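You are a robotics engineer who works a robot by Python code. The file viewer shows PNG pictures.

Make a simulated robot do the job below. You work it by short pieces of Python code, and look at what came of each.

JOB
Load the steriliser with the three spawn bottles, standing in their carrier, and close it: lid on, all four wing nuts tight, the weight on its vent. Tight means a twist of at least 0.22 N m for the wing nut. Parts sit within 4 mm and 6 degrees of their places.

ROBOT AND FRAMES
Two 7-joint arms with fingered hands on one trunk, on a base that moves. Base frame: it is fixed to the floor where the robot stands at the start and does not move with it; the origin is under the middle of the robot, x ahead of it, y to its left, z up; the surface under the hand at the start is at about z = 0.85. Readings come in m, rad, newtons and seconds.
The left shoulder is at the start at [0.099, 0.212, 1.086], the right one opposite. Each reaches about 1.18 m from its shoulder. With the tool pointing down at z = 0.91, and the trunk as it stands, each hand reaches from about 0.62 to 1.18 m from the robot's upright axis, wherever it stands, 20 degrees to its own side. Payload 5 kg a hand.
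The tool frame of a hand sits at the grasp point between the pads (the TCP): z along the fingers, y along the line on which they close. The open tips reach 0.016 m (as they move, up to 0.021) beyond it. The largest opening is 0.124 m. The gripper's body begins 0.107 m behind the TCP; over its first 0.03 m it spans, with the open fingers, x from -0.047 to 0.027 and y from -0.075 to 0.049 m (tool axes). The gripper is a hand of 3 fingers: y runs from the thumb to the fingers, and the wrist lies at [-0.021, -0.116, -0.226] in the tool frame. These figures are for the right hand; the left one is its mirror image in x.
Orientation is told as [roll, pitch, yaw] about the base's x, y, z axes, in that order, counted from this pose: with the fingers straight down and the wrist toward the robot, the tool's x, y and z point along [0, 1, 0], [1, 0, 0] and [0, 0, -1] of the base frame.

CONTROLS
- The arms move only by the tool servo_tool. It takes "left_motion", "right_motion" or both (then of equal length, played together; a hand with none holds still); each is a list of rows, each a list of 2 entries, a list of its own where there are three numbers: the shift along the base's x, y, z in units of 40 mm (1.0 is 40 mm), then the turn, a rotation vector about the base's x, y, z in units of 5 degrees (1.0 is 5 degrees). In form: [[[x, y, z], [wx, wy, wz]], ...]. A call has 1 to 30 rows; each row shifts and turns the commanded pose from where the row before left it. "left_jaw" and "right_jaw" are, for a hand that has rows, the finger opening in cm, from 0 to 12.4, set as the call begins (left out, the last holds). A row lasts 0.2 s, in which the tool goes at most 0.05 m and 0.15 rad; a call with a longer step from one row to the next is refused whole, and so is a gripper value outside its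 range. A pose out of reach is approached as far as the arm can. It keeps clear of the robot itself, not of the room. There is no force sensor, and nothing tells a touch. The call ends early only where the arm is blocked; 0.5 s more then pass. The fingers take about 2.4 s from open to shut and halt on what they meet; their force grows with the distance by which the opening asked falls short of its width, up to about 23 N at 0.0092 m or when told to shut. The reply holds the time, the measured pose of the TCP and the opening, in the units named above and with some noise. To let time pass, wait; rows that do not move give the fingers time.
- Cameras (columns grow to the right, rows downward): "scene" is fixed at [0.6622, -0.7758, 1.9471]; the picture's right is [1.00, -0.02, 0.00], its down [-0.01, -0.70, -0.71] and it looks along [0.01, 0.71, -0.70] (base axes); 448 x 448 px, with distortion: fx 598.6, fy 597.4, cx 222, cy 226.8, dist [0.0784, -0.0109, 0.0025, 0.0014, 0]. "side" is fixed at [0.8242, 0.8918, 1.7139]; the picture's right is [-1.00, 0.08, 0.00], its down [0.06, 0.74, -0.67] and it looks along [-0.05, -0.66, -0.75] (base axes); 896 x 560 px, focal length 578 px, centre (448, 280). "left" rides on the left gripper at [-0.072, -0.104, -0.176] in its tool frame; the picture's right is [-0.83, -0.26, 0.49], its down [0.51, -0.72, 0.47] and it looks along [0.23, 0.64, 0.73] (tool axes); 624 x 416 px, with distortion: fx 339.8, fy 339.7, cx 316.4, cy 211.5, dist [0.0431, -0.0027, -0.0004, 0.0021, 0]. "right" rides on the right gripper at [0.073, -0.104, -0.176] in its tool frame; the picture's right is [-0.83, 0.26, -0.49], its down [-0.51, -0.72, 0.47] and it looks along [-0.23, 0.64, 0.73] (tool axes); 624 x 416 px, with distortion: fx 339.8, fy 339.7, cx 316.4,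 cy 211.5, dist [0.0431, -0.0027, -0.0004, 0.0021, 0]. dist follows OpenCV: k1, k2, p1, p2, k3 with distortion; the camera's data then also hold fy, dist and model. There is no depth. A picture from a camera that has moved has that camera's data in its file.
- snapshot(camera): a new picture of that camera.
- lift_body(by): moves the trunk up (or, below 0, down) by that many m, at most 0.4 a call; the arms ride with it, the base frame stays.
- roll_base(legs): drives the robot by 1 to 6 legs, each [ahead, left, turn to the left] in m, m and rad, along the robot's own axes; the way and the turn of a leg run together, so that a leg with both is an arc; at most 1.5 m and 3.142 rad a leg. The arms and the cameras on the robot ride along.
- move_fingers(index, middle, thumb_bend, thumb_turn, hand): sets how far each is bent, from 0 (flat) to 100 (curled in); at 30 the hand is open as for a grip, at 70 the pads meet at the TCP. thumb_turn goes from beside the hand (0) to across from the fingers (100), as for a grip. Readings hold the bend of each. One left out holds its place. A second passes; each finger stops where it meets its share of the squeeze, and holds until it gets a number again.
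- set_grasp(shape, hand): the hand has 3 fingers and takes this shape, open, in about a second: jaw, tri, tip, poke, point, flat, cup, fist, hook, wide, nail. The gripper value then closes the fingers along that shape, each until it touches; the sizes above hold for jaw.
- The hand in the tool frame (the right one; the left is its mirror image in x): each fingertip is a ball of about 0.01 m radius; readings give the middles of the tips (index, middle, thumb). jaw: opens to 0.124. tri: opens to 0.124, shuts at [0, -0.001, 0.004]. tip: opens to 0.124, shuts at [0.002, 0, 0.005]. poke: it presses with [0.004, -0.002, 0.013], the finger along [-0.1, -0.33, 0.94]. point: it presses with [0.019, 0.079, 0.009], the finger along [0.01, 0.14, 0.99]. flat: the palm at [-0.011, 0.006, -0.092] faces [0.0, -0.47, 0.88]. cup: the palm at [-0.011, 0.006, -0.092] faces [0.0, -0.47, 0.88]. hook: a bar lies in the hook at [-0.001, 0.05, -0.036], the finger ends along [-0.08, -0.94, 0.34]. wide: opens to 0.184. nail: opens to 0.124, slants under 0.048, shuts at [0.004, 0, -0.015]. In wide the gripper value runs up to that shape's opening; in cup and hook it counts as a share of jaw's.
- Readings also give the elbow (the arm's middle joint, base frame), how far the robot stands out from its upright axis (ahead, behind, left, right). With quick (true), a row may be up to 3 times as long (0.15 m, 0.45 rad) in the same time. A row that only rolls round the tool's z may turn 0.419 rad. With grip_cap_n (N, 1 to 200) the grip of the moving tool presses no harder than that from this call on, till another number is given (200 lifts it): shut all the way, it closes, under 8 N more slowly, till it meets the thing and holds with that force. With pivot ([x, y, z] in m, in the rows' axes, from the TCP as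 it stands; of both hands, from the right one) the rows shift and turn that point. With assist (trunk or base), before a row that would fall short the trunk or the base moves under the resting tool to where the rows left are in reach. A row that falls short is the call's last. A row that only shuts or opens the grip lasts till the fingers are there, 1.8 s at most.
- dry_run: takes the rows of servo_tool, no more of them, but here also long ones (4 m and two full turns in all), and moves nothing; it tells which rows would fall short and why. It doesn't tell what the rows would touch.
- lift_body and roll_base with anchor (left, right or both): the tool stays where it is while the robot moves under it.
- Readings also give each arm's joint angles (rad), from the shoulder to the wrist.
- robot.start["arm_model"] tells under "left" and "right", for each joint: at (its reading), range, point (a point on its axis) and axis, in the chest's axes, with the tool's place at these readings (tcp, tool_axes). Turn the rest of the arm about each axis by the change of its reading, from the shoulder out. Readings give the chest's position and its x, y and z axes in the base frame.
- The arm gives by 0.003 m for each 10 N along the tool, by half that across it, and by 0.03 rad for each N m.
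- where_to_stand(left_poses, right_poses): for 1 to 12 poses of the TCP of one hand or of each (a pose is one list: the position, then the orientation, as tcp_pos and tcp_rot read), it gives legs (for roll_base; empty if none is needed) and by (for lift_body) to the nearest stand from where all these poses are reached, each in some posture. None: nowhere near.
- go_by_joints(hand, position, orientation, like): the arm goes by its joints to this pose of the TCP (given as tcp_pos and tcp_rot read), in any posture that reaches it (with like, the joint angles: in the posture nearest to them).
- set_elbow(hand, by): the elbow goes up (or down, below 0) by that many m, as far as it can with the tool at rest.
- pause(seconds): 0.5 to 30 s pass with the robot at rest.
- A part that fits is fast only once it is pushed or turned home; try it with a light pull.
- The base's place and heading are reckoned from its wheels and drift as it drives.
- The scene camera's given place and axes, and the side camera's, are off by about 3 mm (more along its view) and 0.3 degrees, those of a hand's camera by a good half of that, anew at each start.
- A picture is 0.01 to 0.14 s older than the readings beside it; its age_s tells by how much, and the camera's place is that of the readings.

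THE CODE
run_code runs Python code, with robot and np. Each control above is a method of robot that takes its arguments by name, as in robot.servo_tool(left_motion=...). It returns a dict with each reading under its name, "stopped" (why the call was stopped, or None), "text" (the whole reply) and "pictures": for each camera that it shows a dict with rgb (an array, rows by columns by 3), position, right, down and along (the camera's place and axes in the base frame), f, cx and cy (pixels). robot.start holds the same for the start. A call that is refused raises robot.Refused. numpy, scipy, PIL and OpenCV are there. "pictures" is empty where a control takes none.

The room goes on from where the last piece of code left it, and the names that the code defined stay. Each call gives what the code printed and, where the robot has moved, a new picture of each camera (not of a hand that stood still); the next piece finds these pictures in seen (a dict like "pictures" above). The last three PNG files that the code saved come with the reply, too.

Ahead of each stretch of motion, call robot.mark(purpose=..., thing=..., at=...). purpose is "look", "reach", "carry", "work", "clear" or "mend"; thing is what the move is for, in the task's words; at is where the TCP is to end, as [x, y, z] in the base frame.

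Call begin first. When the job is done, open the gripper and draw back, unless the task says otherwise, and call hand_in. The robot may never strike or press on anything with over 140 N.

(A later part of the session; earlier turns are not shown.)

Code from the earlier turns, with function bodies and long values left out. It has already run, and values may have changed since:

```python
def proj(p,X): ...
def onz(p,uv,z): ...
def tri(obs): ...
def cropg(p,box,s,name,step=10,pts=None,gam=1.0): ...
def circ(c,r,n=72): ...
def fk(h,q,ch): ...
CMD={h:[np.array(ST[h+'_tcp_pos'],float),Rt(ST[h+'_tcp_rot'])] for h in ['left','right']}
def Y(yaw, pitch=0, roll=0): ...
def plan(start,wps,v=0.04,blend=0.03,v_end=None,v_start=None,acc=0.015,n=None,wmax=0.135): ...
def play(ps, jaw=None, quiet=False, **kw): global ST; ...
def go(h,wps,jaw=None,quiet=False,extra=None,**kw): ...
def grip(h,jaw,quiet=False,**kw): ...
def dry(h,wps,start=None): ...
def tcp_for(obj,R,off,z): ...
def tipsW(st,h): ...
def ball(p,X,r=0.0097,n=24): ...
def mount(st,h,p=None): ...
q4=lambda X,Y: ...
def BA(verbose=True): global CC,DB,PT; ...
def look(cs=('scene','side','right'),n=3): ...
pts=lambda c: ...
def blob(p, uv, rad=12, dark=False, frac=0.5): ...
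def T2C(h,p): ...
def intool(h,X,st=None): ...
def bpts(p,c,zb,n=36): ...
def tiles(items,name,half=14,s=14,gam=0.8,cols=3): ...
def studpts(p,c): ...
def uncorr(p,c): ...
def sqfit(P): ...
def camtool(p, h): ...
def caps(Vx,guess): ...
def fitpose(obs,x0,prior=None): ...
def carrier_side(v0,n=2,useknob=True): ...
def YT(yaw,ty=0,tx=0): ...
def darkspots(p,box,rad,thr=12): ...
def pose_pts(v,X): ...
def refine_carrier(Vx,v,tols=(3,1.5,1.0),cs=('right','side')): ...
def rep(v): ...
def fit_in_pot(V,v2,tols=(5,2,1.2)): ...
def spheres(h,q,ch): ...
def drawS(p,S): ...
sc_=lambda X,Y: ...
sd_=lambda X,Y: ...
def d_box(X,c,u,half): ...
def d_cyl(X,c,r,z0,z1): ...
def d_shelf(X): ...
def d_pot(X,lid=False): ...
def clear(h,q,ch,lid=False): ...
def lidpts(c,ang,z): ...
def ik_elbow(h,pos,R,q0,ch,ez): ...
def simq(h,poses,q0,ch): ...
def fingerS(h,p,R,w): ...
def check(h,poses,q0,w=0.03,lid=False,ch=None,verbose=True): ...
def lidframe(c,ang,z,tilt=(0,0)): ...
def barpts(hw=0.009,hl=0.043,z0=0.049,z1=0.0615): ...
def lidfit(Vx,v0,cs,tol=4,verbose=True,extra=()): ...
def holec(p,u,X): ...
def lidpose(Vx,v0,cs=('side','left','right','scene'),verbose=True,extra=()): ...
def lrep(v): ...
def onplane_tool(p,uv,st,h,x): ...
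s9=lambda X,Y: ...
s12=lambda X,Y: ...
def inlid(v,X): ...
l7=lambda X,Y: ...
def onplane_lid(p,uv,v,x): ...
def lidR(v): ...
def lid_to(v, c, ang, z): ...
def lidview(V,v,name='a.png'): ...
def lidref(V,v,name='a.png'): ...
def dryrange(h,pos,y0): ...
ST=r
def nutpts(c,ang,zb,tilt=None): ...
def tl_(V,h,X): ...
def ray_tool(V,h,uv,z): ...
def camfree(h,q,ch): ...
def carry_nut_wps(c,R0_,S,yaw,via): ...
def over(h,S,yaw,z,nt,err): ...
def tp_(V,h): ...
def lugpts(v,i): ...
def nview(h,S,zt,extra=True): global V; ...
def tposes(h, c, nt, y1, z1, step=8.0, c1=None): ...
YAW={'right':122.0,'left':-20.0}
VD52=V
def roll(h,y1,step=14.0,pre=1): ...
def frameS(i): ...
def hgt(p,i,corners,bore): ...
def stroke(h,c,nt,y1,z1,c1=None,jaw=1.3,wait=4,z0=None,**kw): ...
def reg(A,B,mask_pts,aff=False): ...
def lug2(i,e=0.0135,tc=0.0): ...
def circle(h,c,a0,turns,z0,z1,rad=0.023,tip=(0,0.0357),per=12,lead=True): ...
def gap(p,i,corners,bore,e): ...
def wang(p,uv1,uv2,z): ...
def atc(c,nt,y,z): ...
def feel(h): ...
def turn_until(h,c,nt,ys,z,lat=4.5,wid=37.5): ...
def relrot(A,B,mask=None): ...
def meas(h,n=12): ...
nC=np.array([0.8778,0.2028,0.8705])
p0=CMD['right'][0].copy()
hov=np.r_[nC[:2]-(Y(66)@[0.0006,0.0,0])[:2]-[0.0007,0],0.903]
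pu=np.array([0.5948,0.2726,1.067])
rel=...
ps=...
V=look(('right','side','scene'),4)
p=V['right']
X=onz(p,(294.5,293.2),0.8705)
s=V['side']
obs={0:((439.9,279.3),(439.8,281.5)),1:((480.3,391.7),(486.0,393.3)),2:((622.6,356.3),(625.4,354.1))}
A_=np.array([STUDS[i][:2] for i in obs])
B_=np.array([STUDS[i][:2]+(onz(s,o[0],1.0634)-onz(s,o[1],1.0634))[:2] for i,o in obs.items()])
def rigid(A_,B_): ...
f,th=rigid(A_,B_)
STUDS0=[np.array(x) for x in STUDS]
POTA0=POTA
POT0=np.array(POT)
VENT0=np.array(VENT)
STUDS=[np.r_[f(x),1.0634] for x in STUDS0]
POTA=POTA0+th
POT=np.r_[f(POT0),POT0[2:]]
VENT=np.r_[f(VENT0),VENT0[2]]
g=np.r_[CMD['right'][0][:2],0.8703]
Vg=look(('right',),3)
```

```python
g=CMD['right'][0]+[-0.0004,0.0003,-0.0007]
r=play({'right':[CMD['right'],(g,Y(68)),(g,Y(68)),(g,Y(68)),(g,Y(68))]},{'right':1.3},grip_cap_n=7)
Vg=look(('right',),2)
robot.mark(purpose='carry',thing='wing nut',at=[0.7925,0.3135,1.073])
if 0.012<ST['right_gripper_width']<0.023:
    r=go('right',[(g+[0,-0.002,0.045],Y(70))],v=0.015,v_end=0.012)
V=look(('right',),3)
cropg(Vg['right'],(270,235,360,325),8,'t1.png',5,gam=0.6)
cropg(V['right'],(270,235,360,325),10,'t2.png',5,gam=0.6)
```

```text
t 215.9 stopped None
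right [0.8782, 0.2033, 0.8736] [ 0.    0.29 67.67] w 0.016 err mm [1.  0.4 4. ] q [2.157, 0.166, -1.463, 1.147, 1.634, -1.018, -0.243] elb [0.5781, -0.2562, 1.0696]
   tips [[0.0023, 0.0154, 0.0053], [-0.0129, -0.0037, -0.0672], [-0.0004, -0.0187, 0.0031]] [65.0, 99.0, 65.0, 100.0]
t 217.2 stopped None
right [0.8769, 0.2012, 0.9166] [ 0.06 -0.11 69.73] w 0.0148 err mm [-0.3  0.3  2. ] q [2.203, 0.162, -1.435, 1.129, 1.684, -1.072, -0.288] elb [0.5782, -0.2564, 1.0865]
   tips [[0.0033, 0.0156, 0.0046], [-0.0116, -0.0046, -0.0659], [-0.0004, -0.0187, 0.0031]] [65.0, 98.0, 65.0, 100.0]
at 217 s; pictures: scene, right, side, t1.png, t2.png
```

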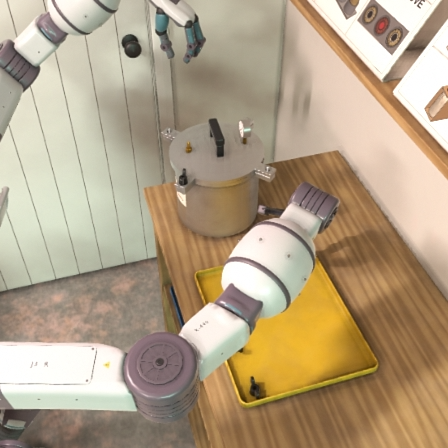

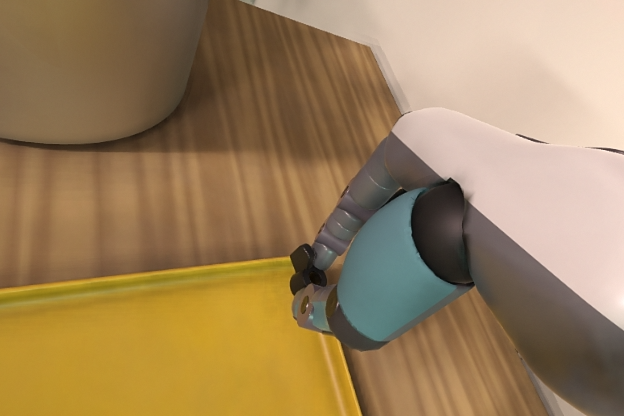

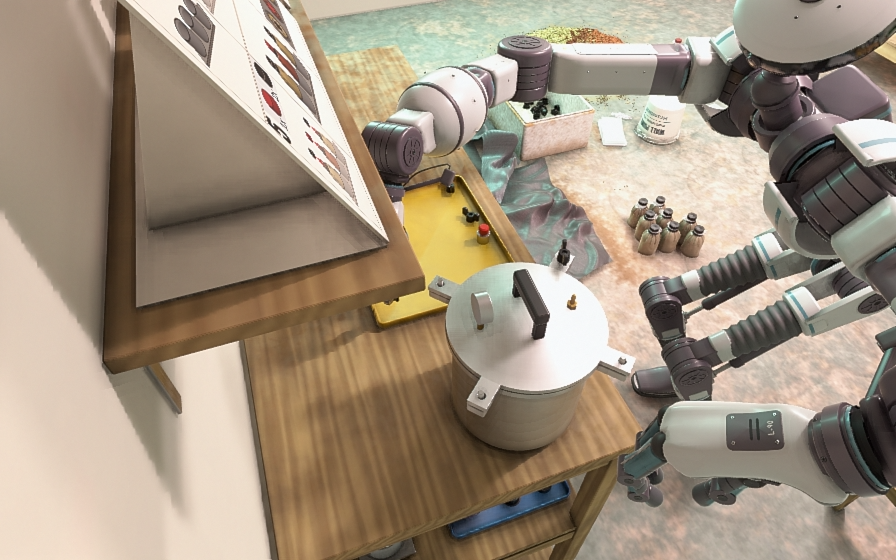

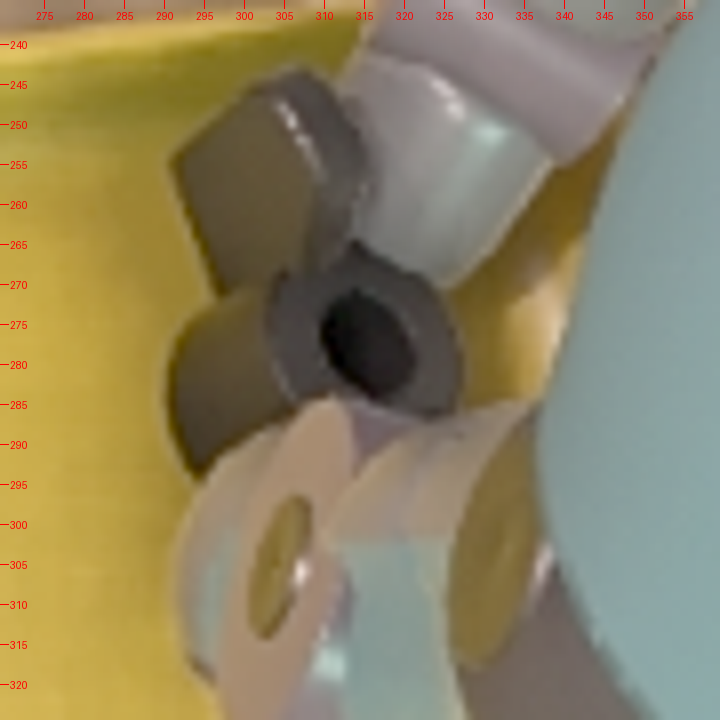

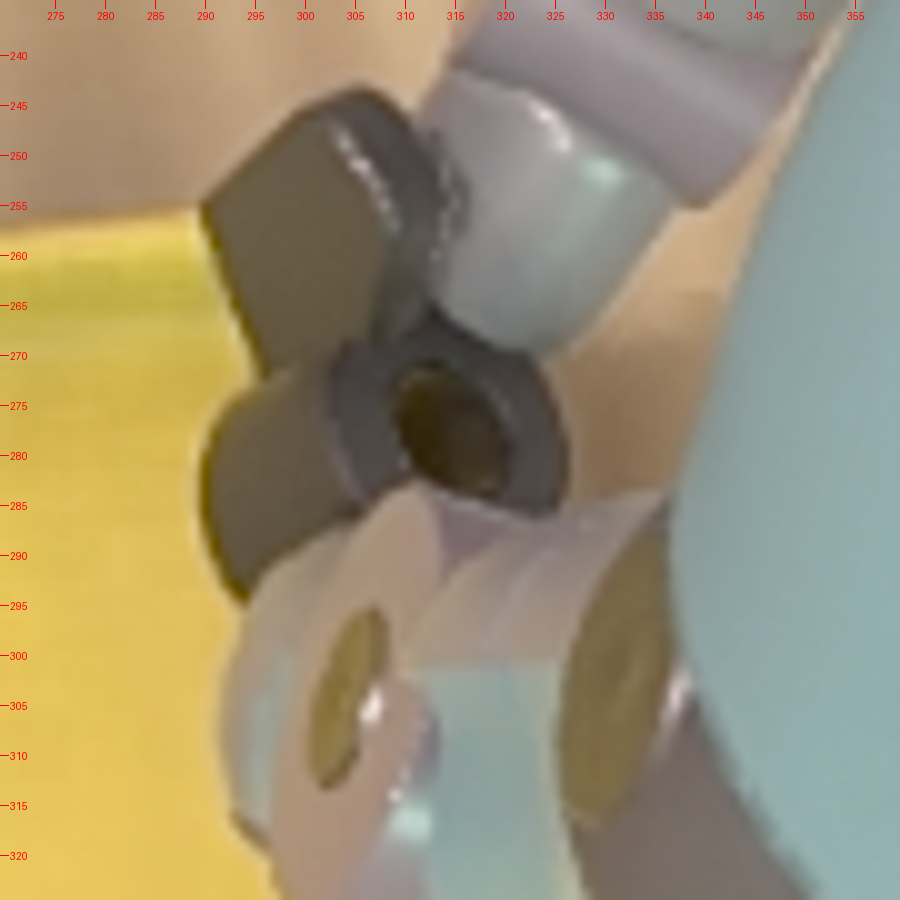

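```python
SA=STUDS[0]
ntA=ray_tool(V,'right',(314.5,277.7),0.0025); print(ntA, ray_tool(V,'right',(316.3,276.6),0.0012))
hv=atc(SA[:2]+[0.0005,0.0015],ntA,114,1.122)
ps=plan(CMD['right'],[((0.868,0.212,1.07),Y(92)),((0.83,0.265,1.135),Y(108)),hv],v=0.04,v_start=0.008)
q=check('right',ps,np.array(ST['right_joint angles']),w=0.02,lid=True)
YAW['right']=114; keep=CMD['right']; CMD['right']=list(atc(SA[:2],ntA,114,1.072))
tp=tposes('right',SA,ntA,-42,1.071); q2=check('right',tp,q,w=None,lid=True); CMD['right']=keep; YAW['right']=70
print(dry('right',[hv,atc(SA[:2],ntA,114,1.072)]+[atc(SA[:2],ntA,y,1.072) for y in (80,40,0,-20,-30,-40,-45,-50,-55,-60)]))
```

```text
[0.0022 0.0005 0.0025] [0.0017 0.0011 0.0012]
ok True pot (np.float64(0.025), 'finger11') shelf (np.float64(-0.002), 'wrist8') end q [ 2.45 -0.29 -1.21  0.45  2.02 -1.65 -1.11] elbow [ 0.5317 -0.0436  1.207 ] rows 11
ok True pot (np.float64(0.031), 'hand21') shelf (np.float64(0.038), 'wrist0') end q [ 2.67 -0.33 -1.79  0.91  1.54 -1.77  1.86] elbow [ 0.4965 -0.0256  1.2795] rows 21
every row is in reach
right fingertips at the last pose, as now bent (base frame): [[0.8, 0.3, 1.069], [0.777, 0.31, 1.141], [0.78, 0.328, 1.071]]
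at 217 s; pictures: scene, side
```

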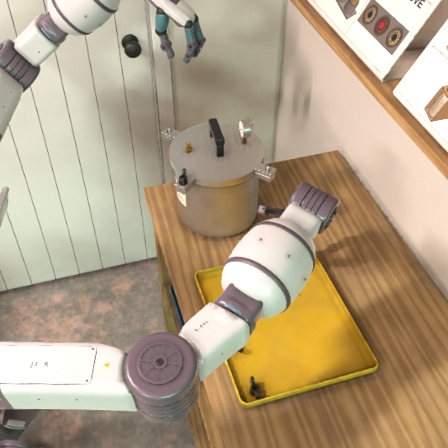

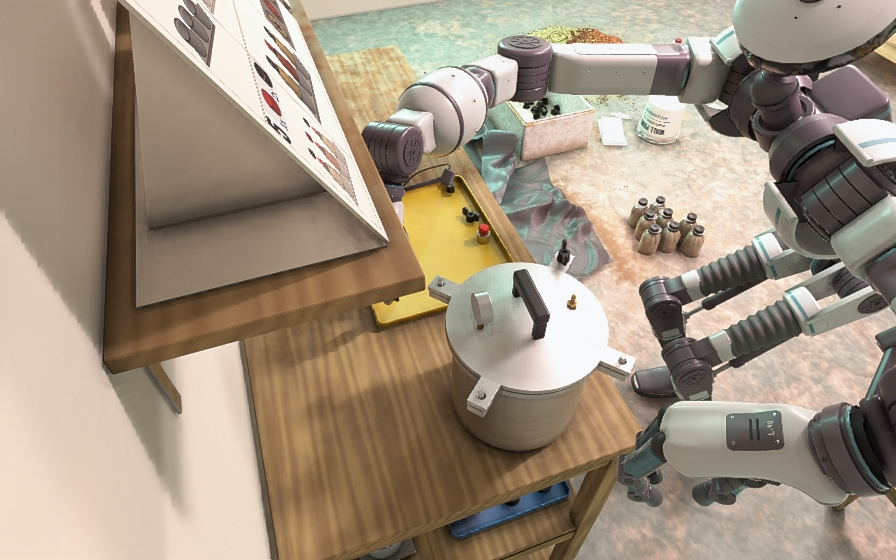

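```python
for yw,zh in ((95,1.118),(100,1.115),(105,1.115)):
    hv=atc(SA[:2]+[0.0005,0.0015],ntA,yw,zh)
    ps=plan(CMD['right'],[((0.825,0.20,1.04),Y(80)),((0.797,0.245,zh+0.003),Y(yw-6)),hv],v=0.04,v_start=0.008)
    q=check('right',ps,np.array(ST['right_joint angles']),w=0.02,lid=True)
print(dry('right',[hv,atc(SA[:2],ntA,100,1.072)]+[atc(SA[:2],ntA,y,1.072) for y in (80,60,40,20,0,-10,-20,-30,-40,-45,-50,-55,-60,-65,-70,-75,-80,-85,-90)]))
```

```text
ok True pot (np.float64(0.021), 'finger10') shelf (np.float64(0.042), 'wrist10') end q [ 2.41 -0.12 -1.26  0.81  1.93 -1.41 -0.66] elbow [ 0.557  -0.1191  1.1947] rows 10
ok True pot (np.float64(0.018), 'finger10') shelf (np.float64(0.033), 'wrist10') end q [ 2.41 -0.15 -1.25  0.74  1.96 -1.46 -0.77] elbow [ 0.5545 -0.1055  1.1932] rows 10
ok True pot (np.float64(0.018), 'finger10') shelf (np.float64(0.024), 'wrist10') end q [ 2.41 -0.19 -1.24  0.66  1.99 -1.52 -0.88] elbow [ 0.5498 -0.0887  1.1949] rows 10
right hand would fall short: row 16, 17, 18, 19, 20, 21 (row 16: joint 2, 6 at its end (1 is at the shoulder); short by 0.003 m and 0.122 rad; no clear posture reaches the last pose from here; it does with the base 0.071 m ahead and 0.071 to the left; it does with the tool turned by [0.367, -0.367, 0.0] rad about the base axes; with assist the robot looks for a place from which the rows are in reach)
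right fingertips at the last pose, as now bent (base frame): [[0.792, 0.298, 1.069], [0.777, 0.318, 1.141], [0.79, 0.332, 1.071]]
at 217 s; pictures: scene, side
```

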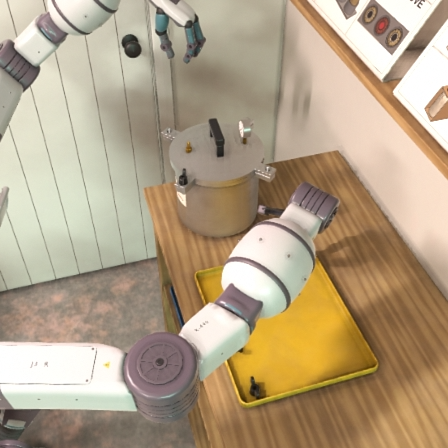

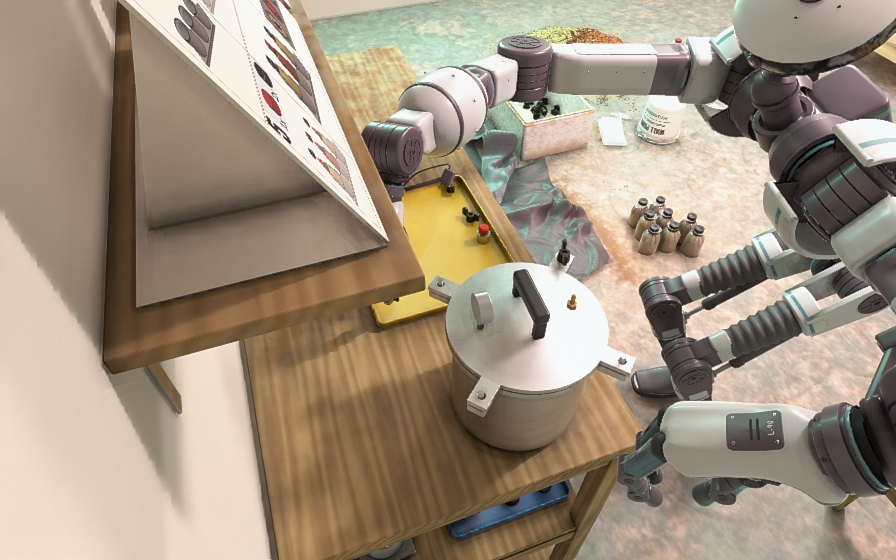

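```python
hv=atc(SA[:2]+[0.0005,0.0015],ntA,100,1.117)
r=go('right',[((0.825,0.20,1.04),Y(80)),((0.797,0.245,1.12),Y(94)),hv],v=0.04,v_start=0.008); YAW['right']=100
V=look(('right','side'),4); print(tp_(V,'right')[0]-CMD['right'][0])
cropg(V['right'],(240,250,350,345),9,'t2.png',5,gam=0.7,pts=proj(V['right'],lug2(0)))
tiles([(V['side'],SA+[0,0,0.025])],'t1.png',half=26,s=16,cols=1)
```

```text
t 219.8 stopped None
right [0.7956, 0.3134, 1.1187] [  0.34   0.23 100.15] w 0.014 err mm [ 0.8 -0.2  1.7] q [2.478, -0.148, -1.41, 0.721, 2.142, -1.41, -0.81] elb [0.5465, -0.1066, 1.2214]
   tips [[0.0033, 0.0156, 0.0046], [-0.0119, -0.004, -0.0666], [0.0011, -0.018, 0.0032]] [65.0, 98.0, 65.0, 100.0]
[-0.      0.0005  0.0025]
at 220 s; pictures: scene, right, side, t2.png, t1.png
```

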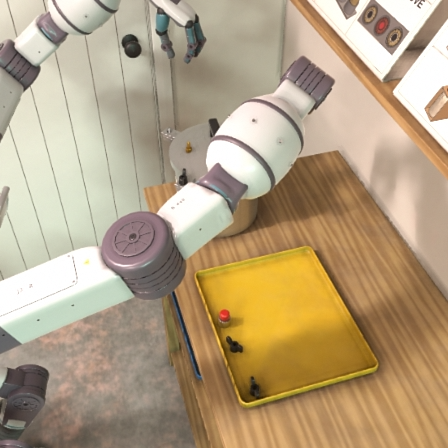

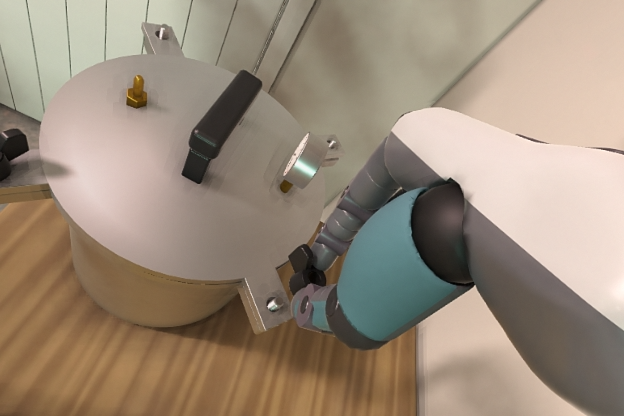

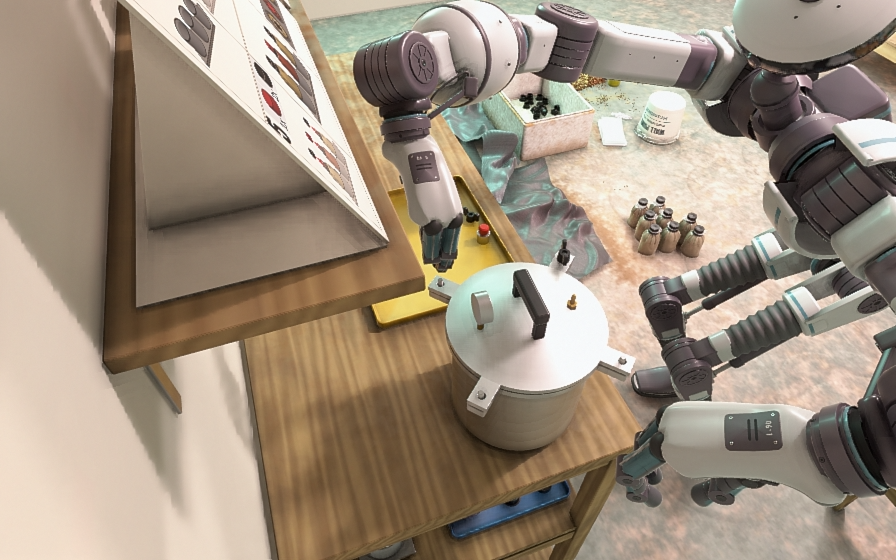

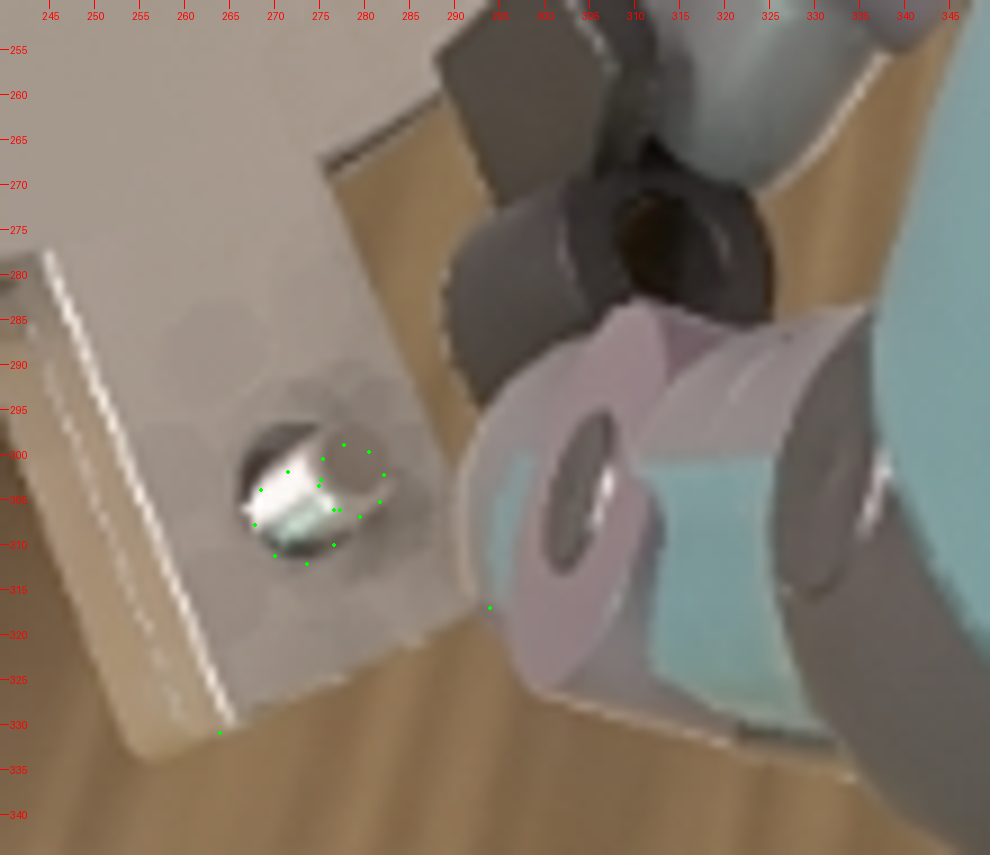

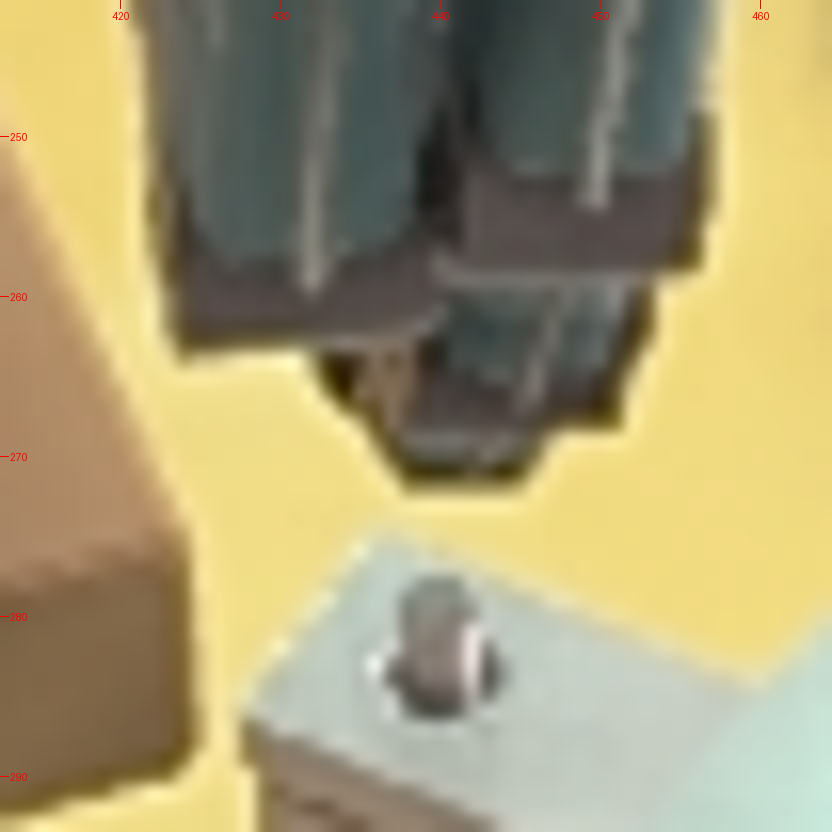

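```python
p=V['right']; VA0=V
St=onz(p,(278.6,300.8),1.0645); Sb=onz(p,(271.5,305.3),1.052); print(St-SA,Sb-SA)
print(tri([(p,(278.6,300.8)),(V['side'],(439.8,279.3))]))
tp,Rt=tp_(V,'right')
for zt in (0.0015,0.0025,0.0035):
    N=onz(p,(313.7,277.7),tp[2]-zt); print(zt,N-St, onz(p,(301,286.3),tp[2]-zt-0.016)-St)
u,n=frameS(0)
for uv in [(245,277.5),(265.5,330),(275.5,269.3),(290,302)]:
    d=onz(p,uv,1.052)-St; print(uv,'rad %.1f tan %.1f'%(d@u*1e3,d@n*1e3))
print('vent',tri([(p,(138.8,77.5)),(VD52['right'],(291,131.5))]))
tiles([(p,VENT,proj(p,[VENT])),(V['side'],VENT,proj(V['side'],[VENT])),(V['scene'],VENT,proj(V['scene'],[VENT]))],'t1.png',half=18,s=14)
```

```text
[-0.001   0.0008  0.0011] [-0.0014  0.0006 -0.0114]
(array([0.7913, 0.3134, 1.0639]), array([0.1, 0.1, 0.3, 0.1]))
0.0015 [0.0007 0.0001 0.0535] [ 0.0003 -0.0009  0.0375]
0.0025 [0.001  0.0008 0.0525] [ 0.0005 -0.0003  0.0365]
0.0035 [0.0013 0.0014 0.0515] [0.0007 0.0003 0.0355]
(245, 277.5) rad -27.5 tan -12.3
(265.5, 330) rad 14.7 tan -12.4
(275.5, 269.3) rad -25.9 tan 15.1
(290, 302) rad 3.0 tan 15.6
vent (array([0.6052, 0.3781, 1.0884]), array([-0.2,  0.2,  0. , -0.3]))
Traceback (most recent call last):
  File "code114", line 11, in <module>
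    tiles([(p,VENT,proj(p,[VENT])),(V['side'],VENT,proj(V['side'],[VENT])),(V['scene'],VENT,proj(V['scene'],[VENT]))],'t1.png',half=18,s=14)
                                                                            ~^^^^^^^^^
KeyError: 'scene'
at 220 s; pictures: none, as the robot has not moved
```

```python
g=CMD['right'][0]+[-0.0007,-0.0002,0]; g[2]=1.0835
r=go('right',[(g,Y(100))],v=0.012)
V=look(('right','side'),4); print(tp_(V,'right')[0]-CMD['right'][0])
CA=np.array([onz(VA0['right'],uv,1.052) for uv in [(245,277.5),(265.5,330),(275.5,269.3)]])
cropg(V['right'],(250,240,350,335),10,'t2.png',5,gam=0.7,pts=proj(V['right'],np.r_[CA,circ(St,0.003,8)]))
print(proj(V['right'],CA))
```

```text
t 221.1 stopped None
right [0.7935, 0.3165, 1.0852] [  0.34   0.23 100.15] w 0.0149 err mm [-0.6  3.1  1.7] q [2.436, -0.115, -1.44, 0.801, 2.133, -1.354, -0.796] elb [0.556, -0.1217, 1.203]
   tips [[0.0018, 0.0165, 0.0052], [-0.0124, -0.0032, -0.0658], [0.0004, -0.0197, 0.0039]] [65.0, 98.0, 65.0, 100.0]
[-0.0023  0.0002  0.0018]
[[264.8366 263.3538]
 [288.5779 320.6802]
 [296.8978 255.3488]]
at 221 s; pictures: scene, right, side, t2.png
```

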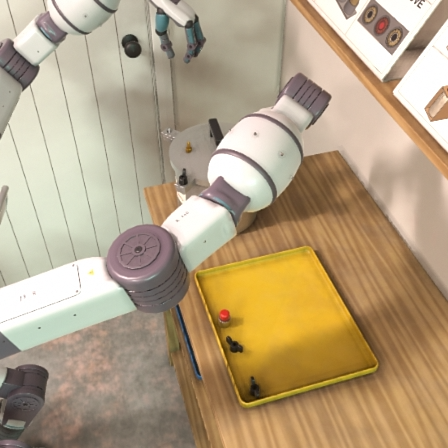

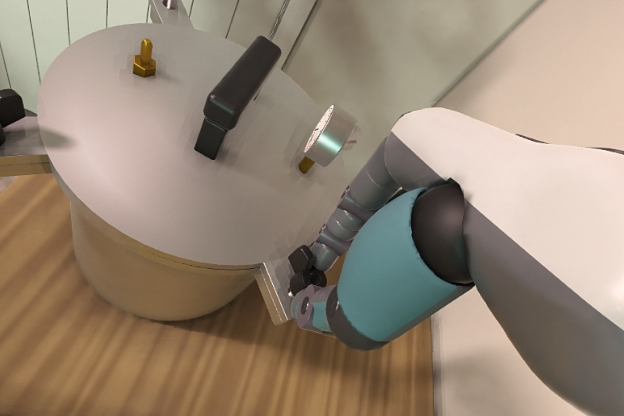

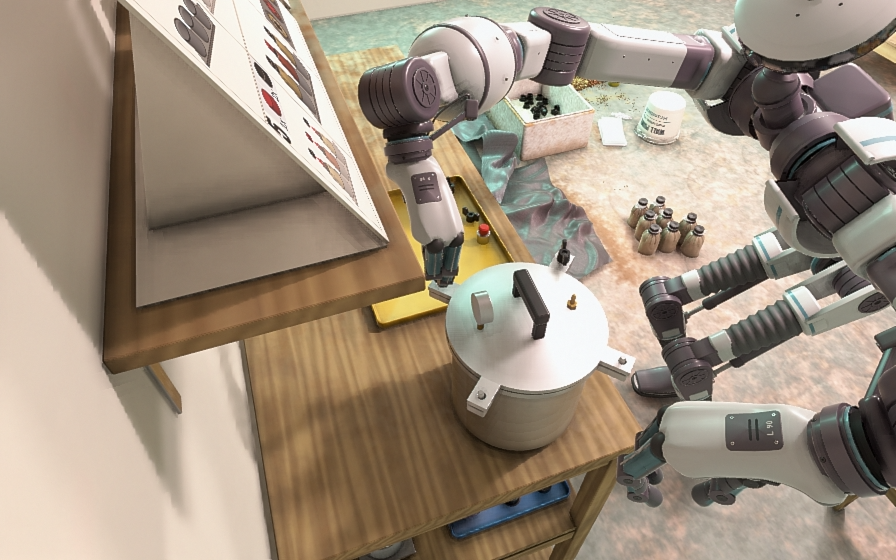

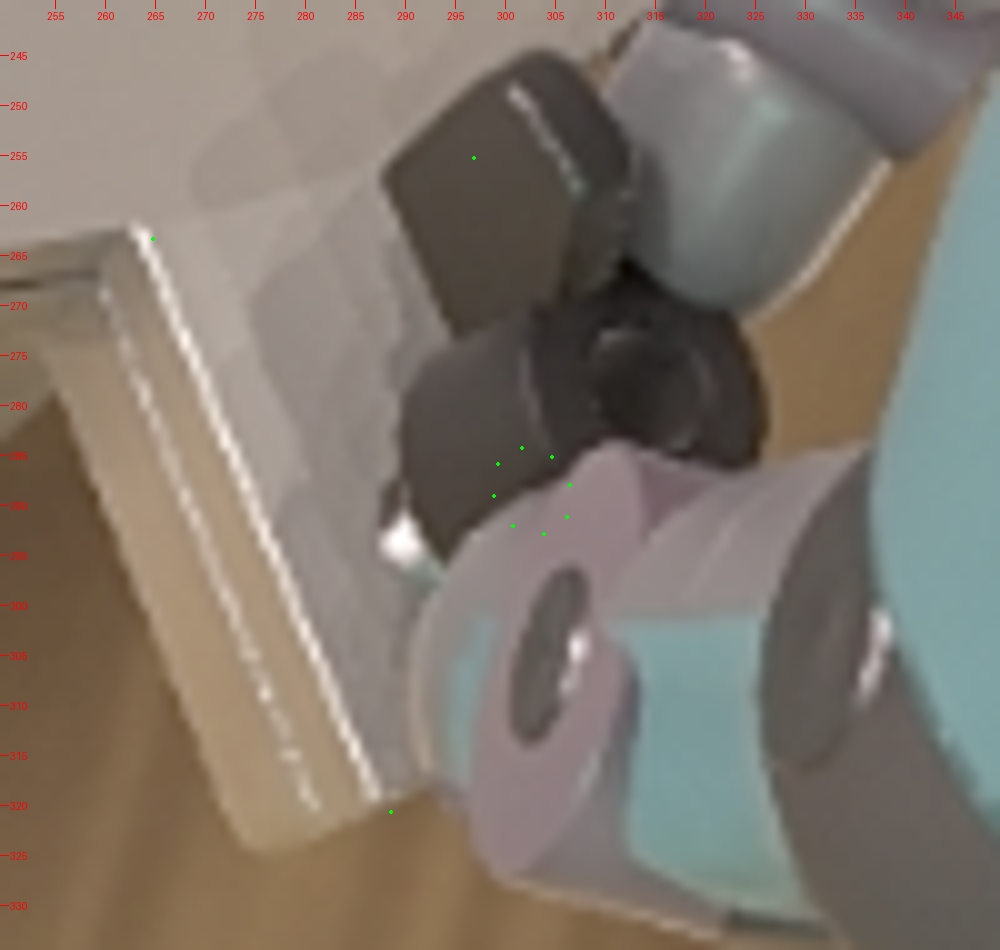

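```python
g=CMD['right'][0]+[0.0003,0,0]; g[2]=1.0735
r=go('right',[(g,Y(100))],v=0.003)
V=look(('right',),4); print(tp_(V,'right')[0]-CMD['right'][0])
cropg(V['right'],(250,240,350,335),10,'t2.png',5,gam=0.7,pts=proj(V['right'],np.r_[CA,circ([St[0],St[1],1.0744],0.0045,8)]))
```

```text
t 222.4 stopped None
right [0.7935, 0.3133, 1.0768] [  0.23   0.11 100.1 ] w 0.0136 err mm [-0.9 -0.1  3.3] q [2.426, -0.108, -1.44, 0.817, 2.124, -1.346, -0.792] elb [0.5575, -0.1261, 1.1998]
   tips [[0.0036, 0.0159, 0.0053], [-0.0135, -0.0037, -0.0626], [0.0004, -0.0197, 0.0039]] [65.0, 96.0, 65.0, 100.0]
[-0.002  -0.0016  0.0031]
at 222 s; pictures: scene, right, side, t2.png
```

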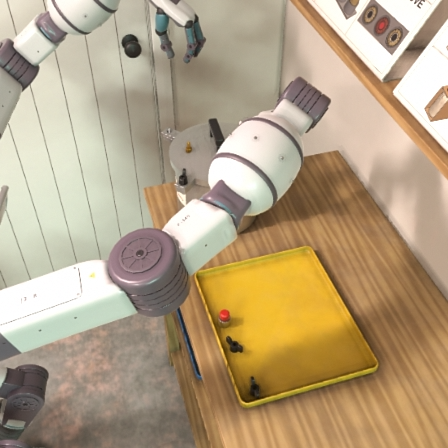

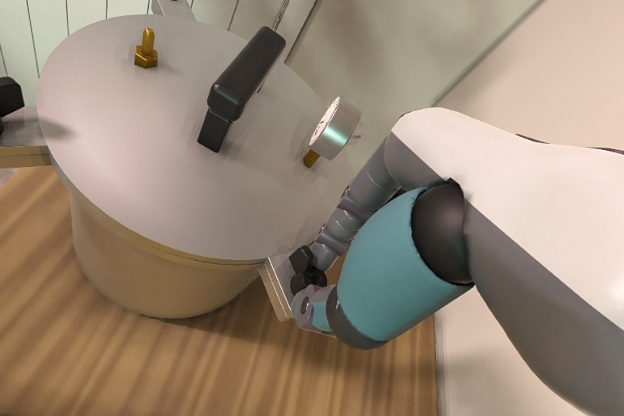

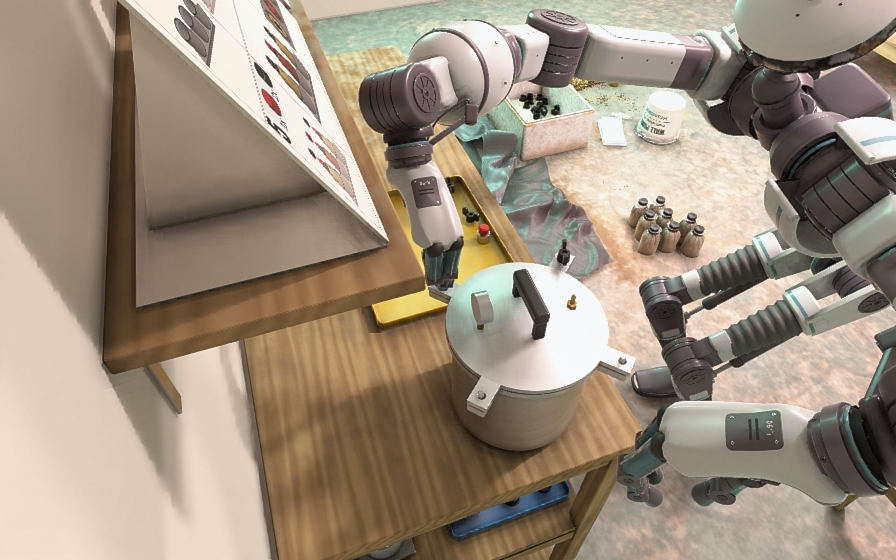

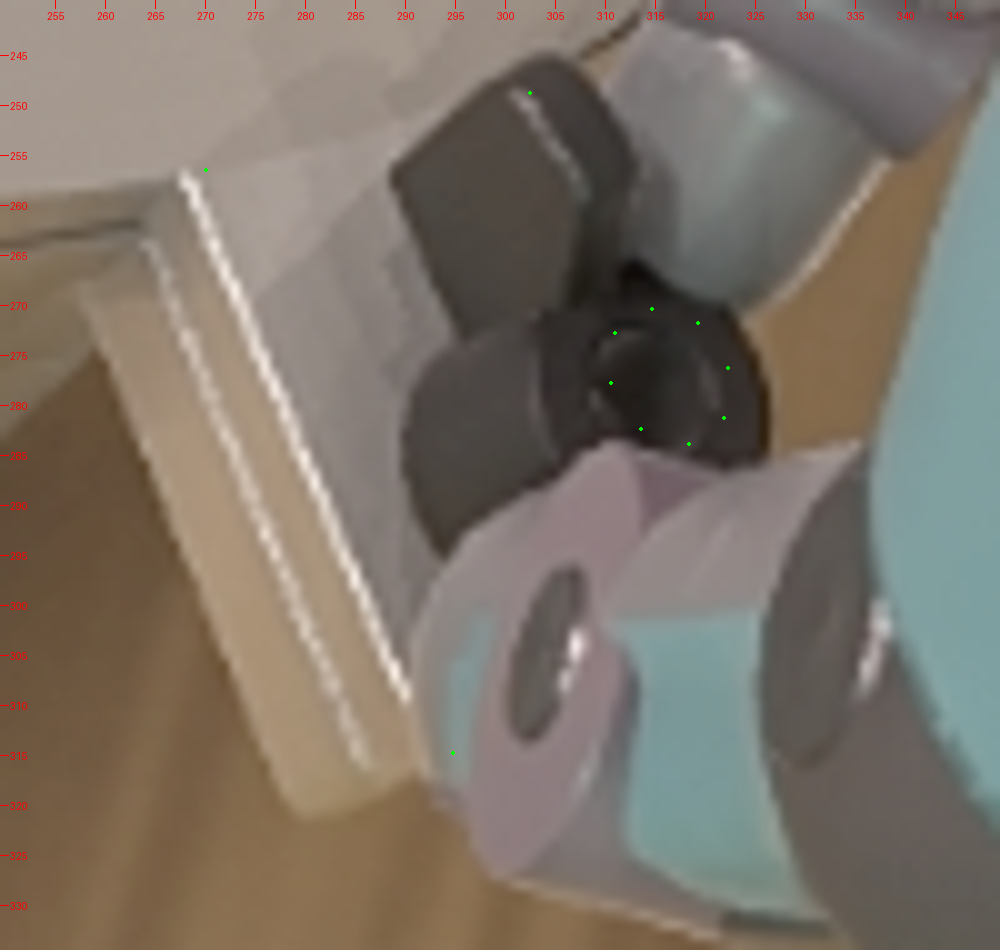

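```python
robot.mark(purpose='work',thing='wing nut',at=[0.792,0.314,1.0715])
ntA2=np.array([0.0012,0.0006]); cA=np.array([0.7924,0.3140])
p0=CMD['right'][0].copy(); keep=CMD['right']; CMD['right']=[p0-[0,0,0.0012],Y(100)]
ps=tposes('right',cA,ntA2,-48,1.0715,step=8.3); CMD['right']=keep
r=play({'right':[tuple(keep)]+ps})
V=look(('right','side'),4); print(tp_(V,'right')[0]-CMD['right'][0], feel('right'))
cropg(V['right'],(260,235,360,330),10,'t2.png',5,gam=0.6,pts=proj(V['right'],np.r_[CA,circ([St[0],St[1],1.074],0.0045,8)]))
tiles([(V['side'],SA+[0,0,0.005])],'t1.png',half=22,s=16,cols=1,gam=0.6)
```

```text
t 227.0 stopped None
right [0.7919, 0.3126, 1.0742] [  0.29   0.   -47.78] w 0.0166 err mm [ 0.8 -1.   2.7] q [2.576, -0.358, -1.637, 0.831, 1.351, -1.911, 1.894] elb [0.5041, -0.0103, 1.2456]
   tips [[0.0027, 0.0166, 0.0053], [-0.0131, -0.0044, -0.064], [0.0008, -0.0181, 0.0031]] [64.0, 97.0, 65.0, 100.0]
[ 0.0004 -0.0017  0.0029] (np.float64(1.9000000000000001), np.float64(34.7), np.float64(0.21531988608934682))
at 227 s; pictures: scene, right, side, t2.png, t1.png
```

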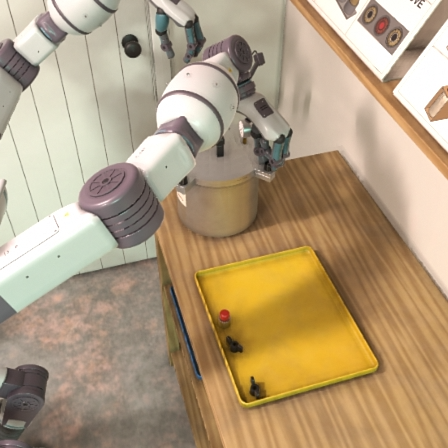

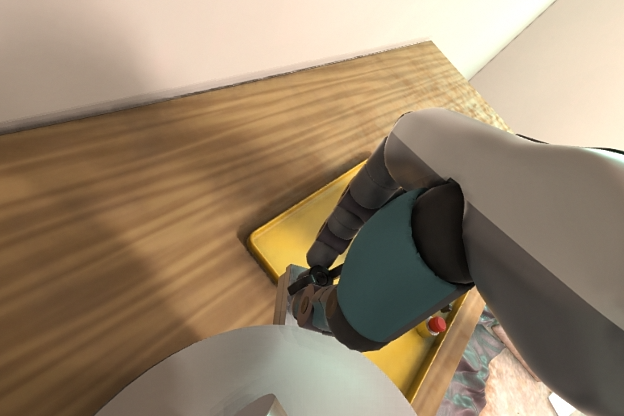

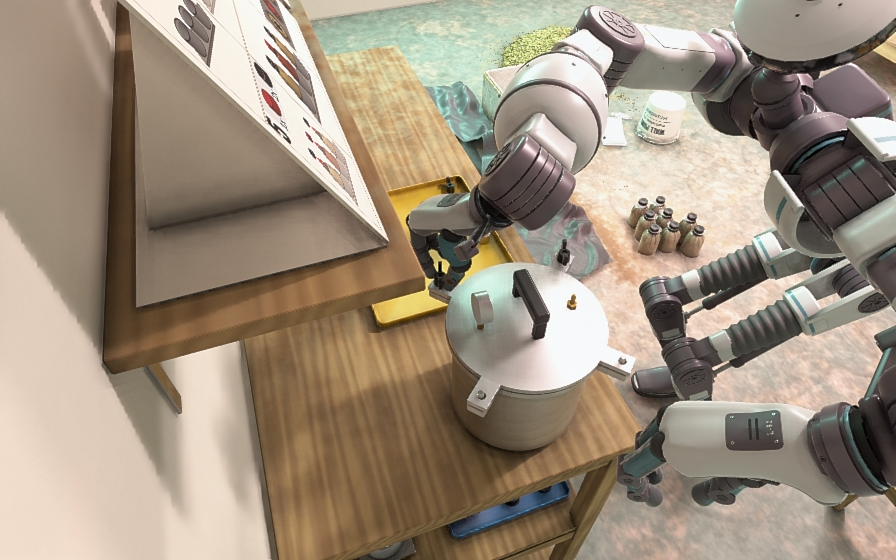

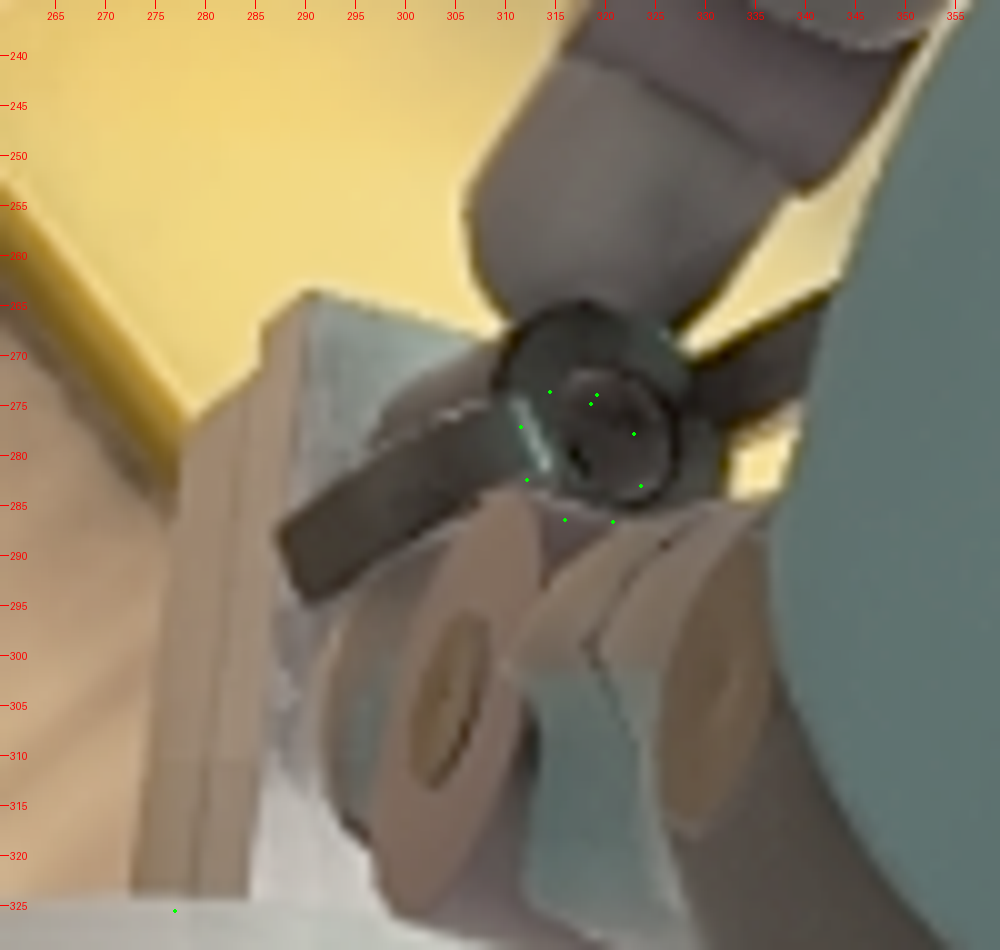

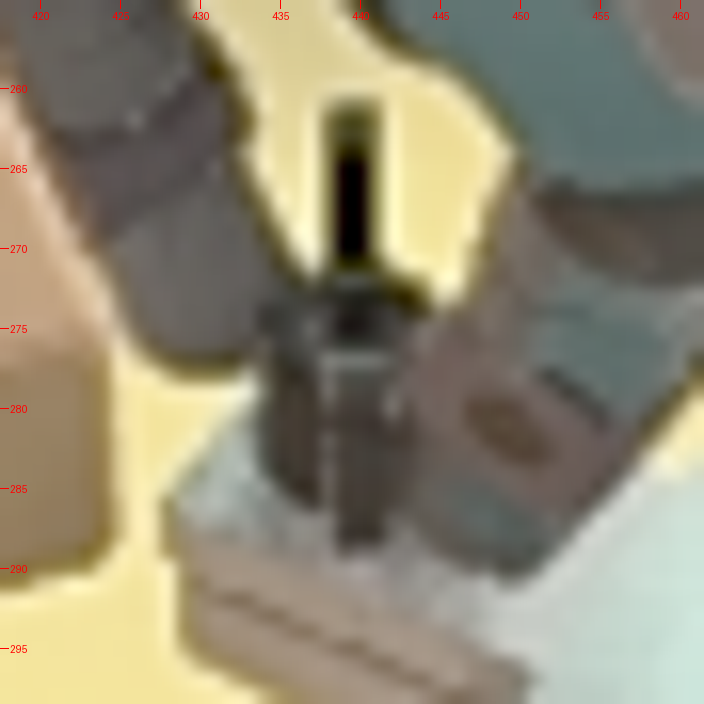

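```python
print('wing',wang(V['right'],(341,268),(300,283),1.083))
cNA=np.array([0.7922,0.3137])
ps=roll('right',80,step=13)
q=check('right',ps,np.array(ST['right_joint angles']),w=None,lid=True)
r=play({'right':ps},{'right':5.2})
Vb=look(('right',),3)
cropg(Vb['right'],(260,235,360,330),10,'t2.png',5,gam=0.6,pts=proj(Vb['right'],np.r_[CA,circ([St[0],St[1],1.0745],0.0045,8)]))
print(tp_(Vb,'right')[0]-CMD['right'][0])
```

```text
wing (np.float64(-92.2215630034063), np.float64(0.032677927025390865))
ok True pot (np.float64(0.027), 'hand0') shelf (np.float64(0.088), 'wrist12') end q [ 2.34 -0.03 -1.29  1.06  1.74 -1.26 -0.29] elbow [ 0.5711 -0.1643  1.1637] rows 12
t 231.2 stopped None
right [0.7906, 0.3141, 1.0742] [ 0.34  0.   80.21] w 0.0511 err mm [-0.5  0.5  2.7] q [2.342, -0.03, -1.292, 1.049, 1.752, -1.26, -0.3] elb [0.5707, -0.165, 1.1648]
   tips [[-0.0007, 0.0342, 0.0048], [-0.0127, -0.0032, -0.0576], [-0.0002, -0.0366, 0.0047]] [53.0, 93.0, 54.0, 100.0]
[-0.0007 -0.0008  0.0029]
at 231 s; pictures: scene, right, side, t2.png
```

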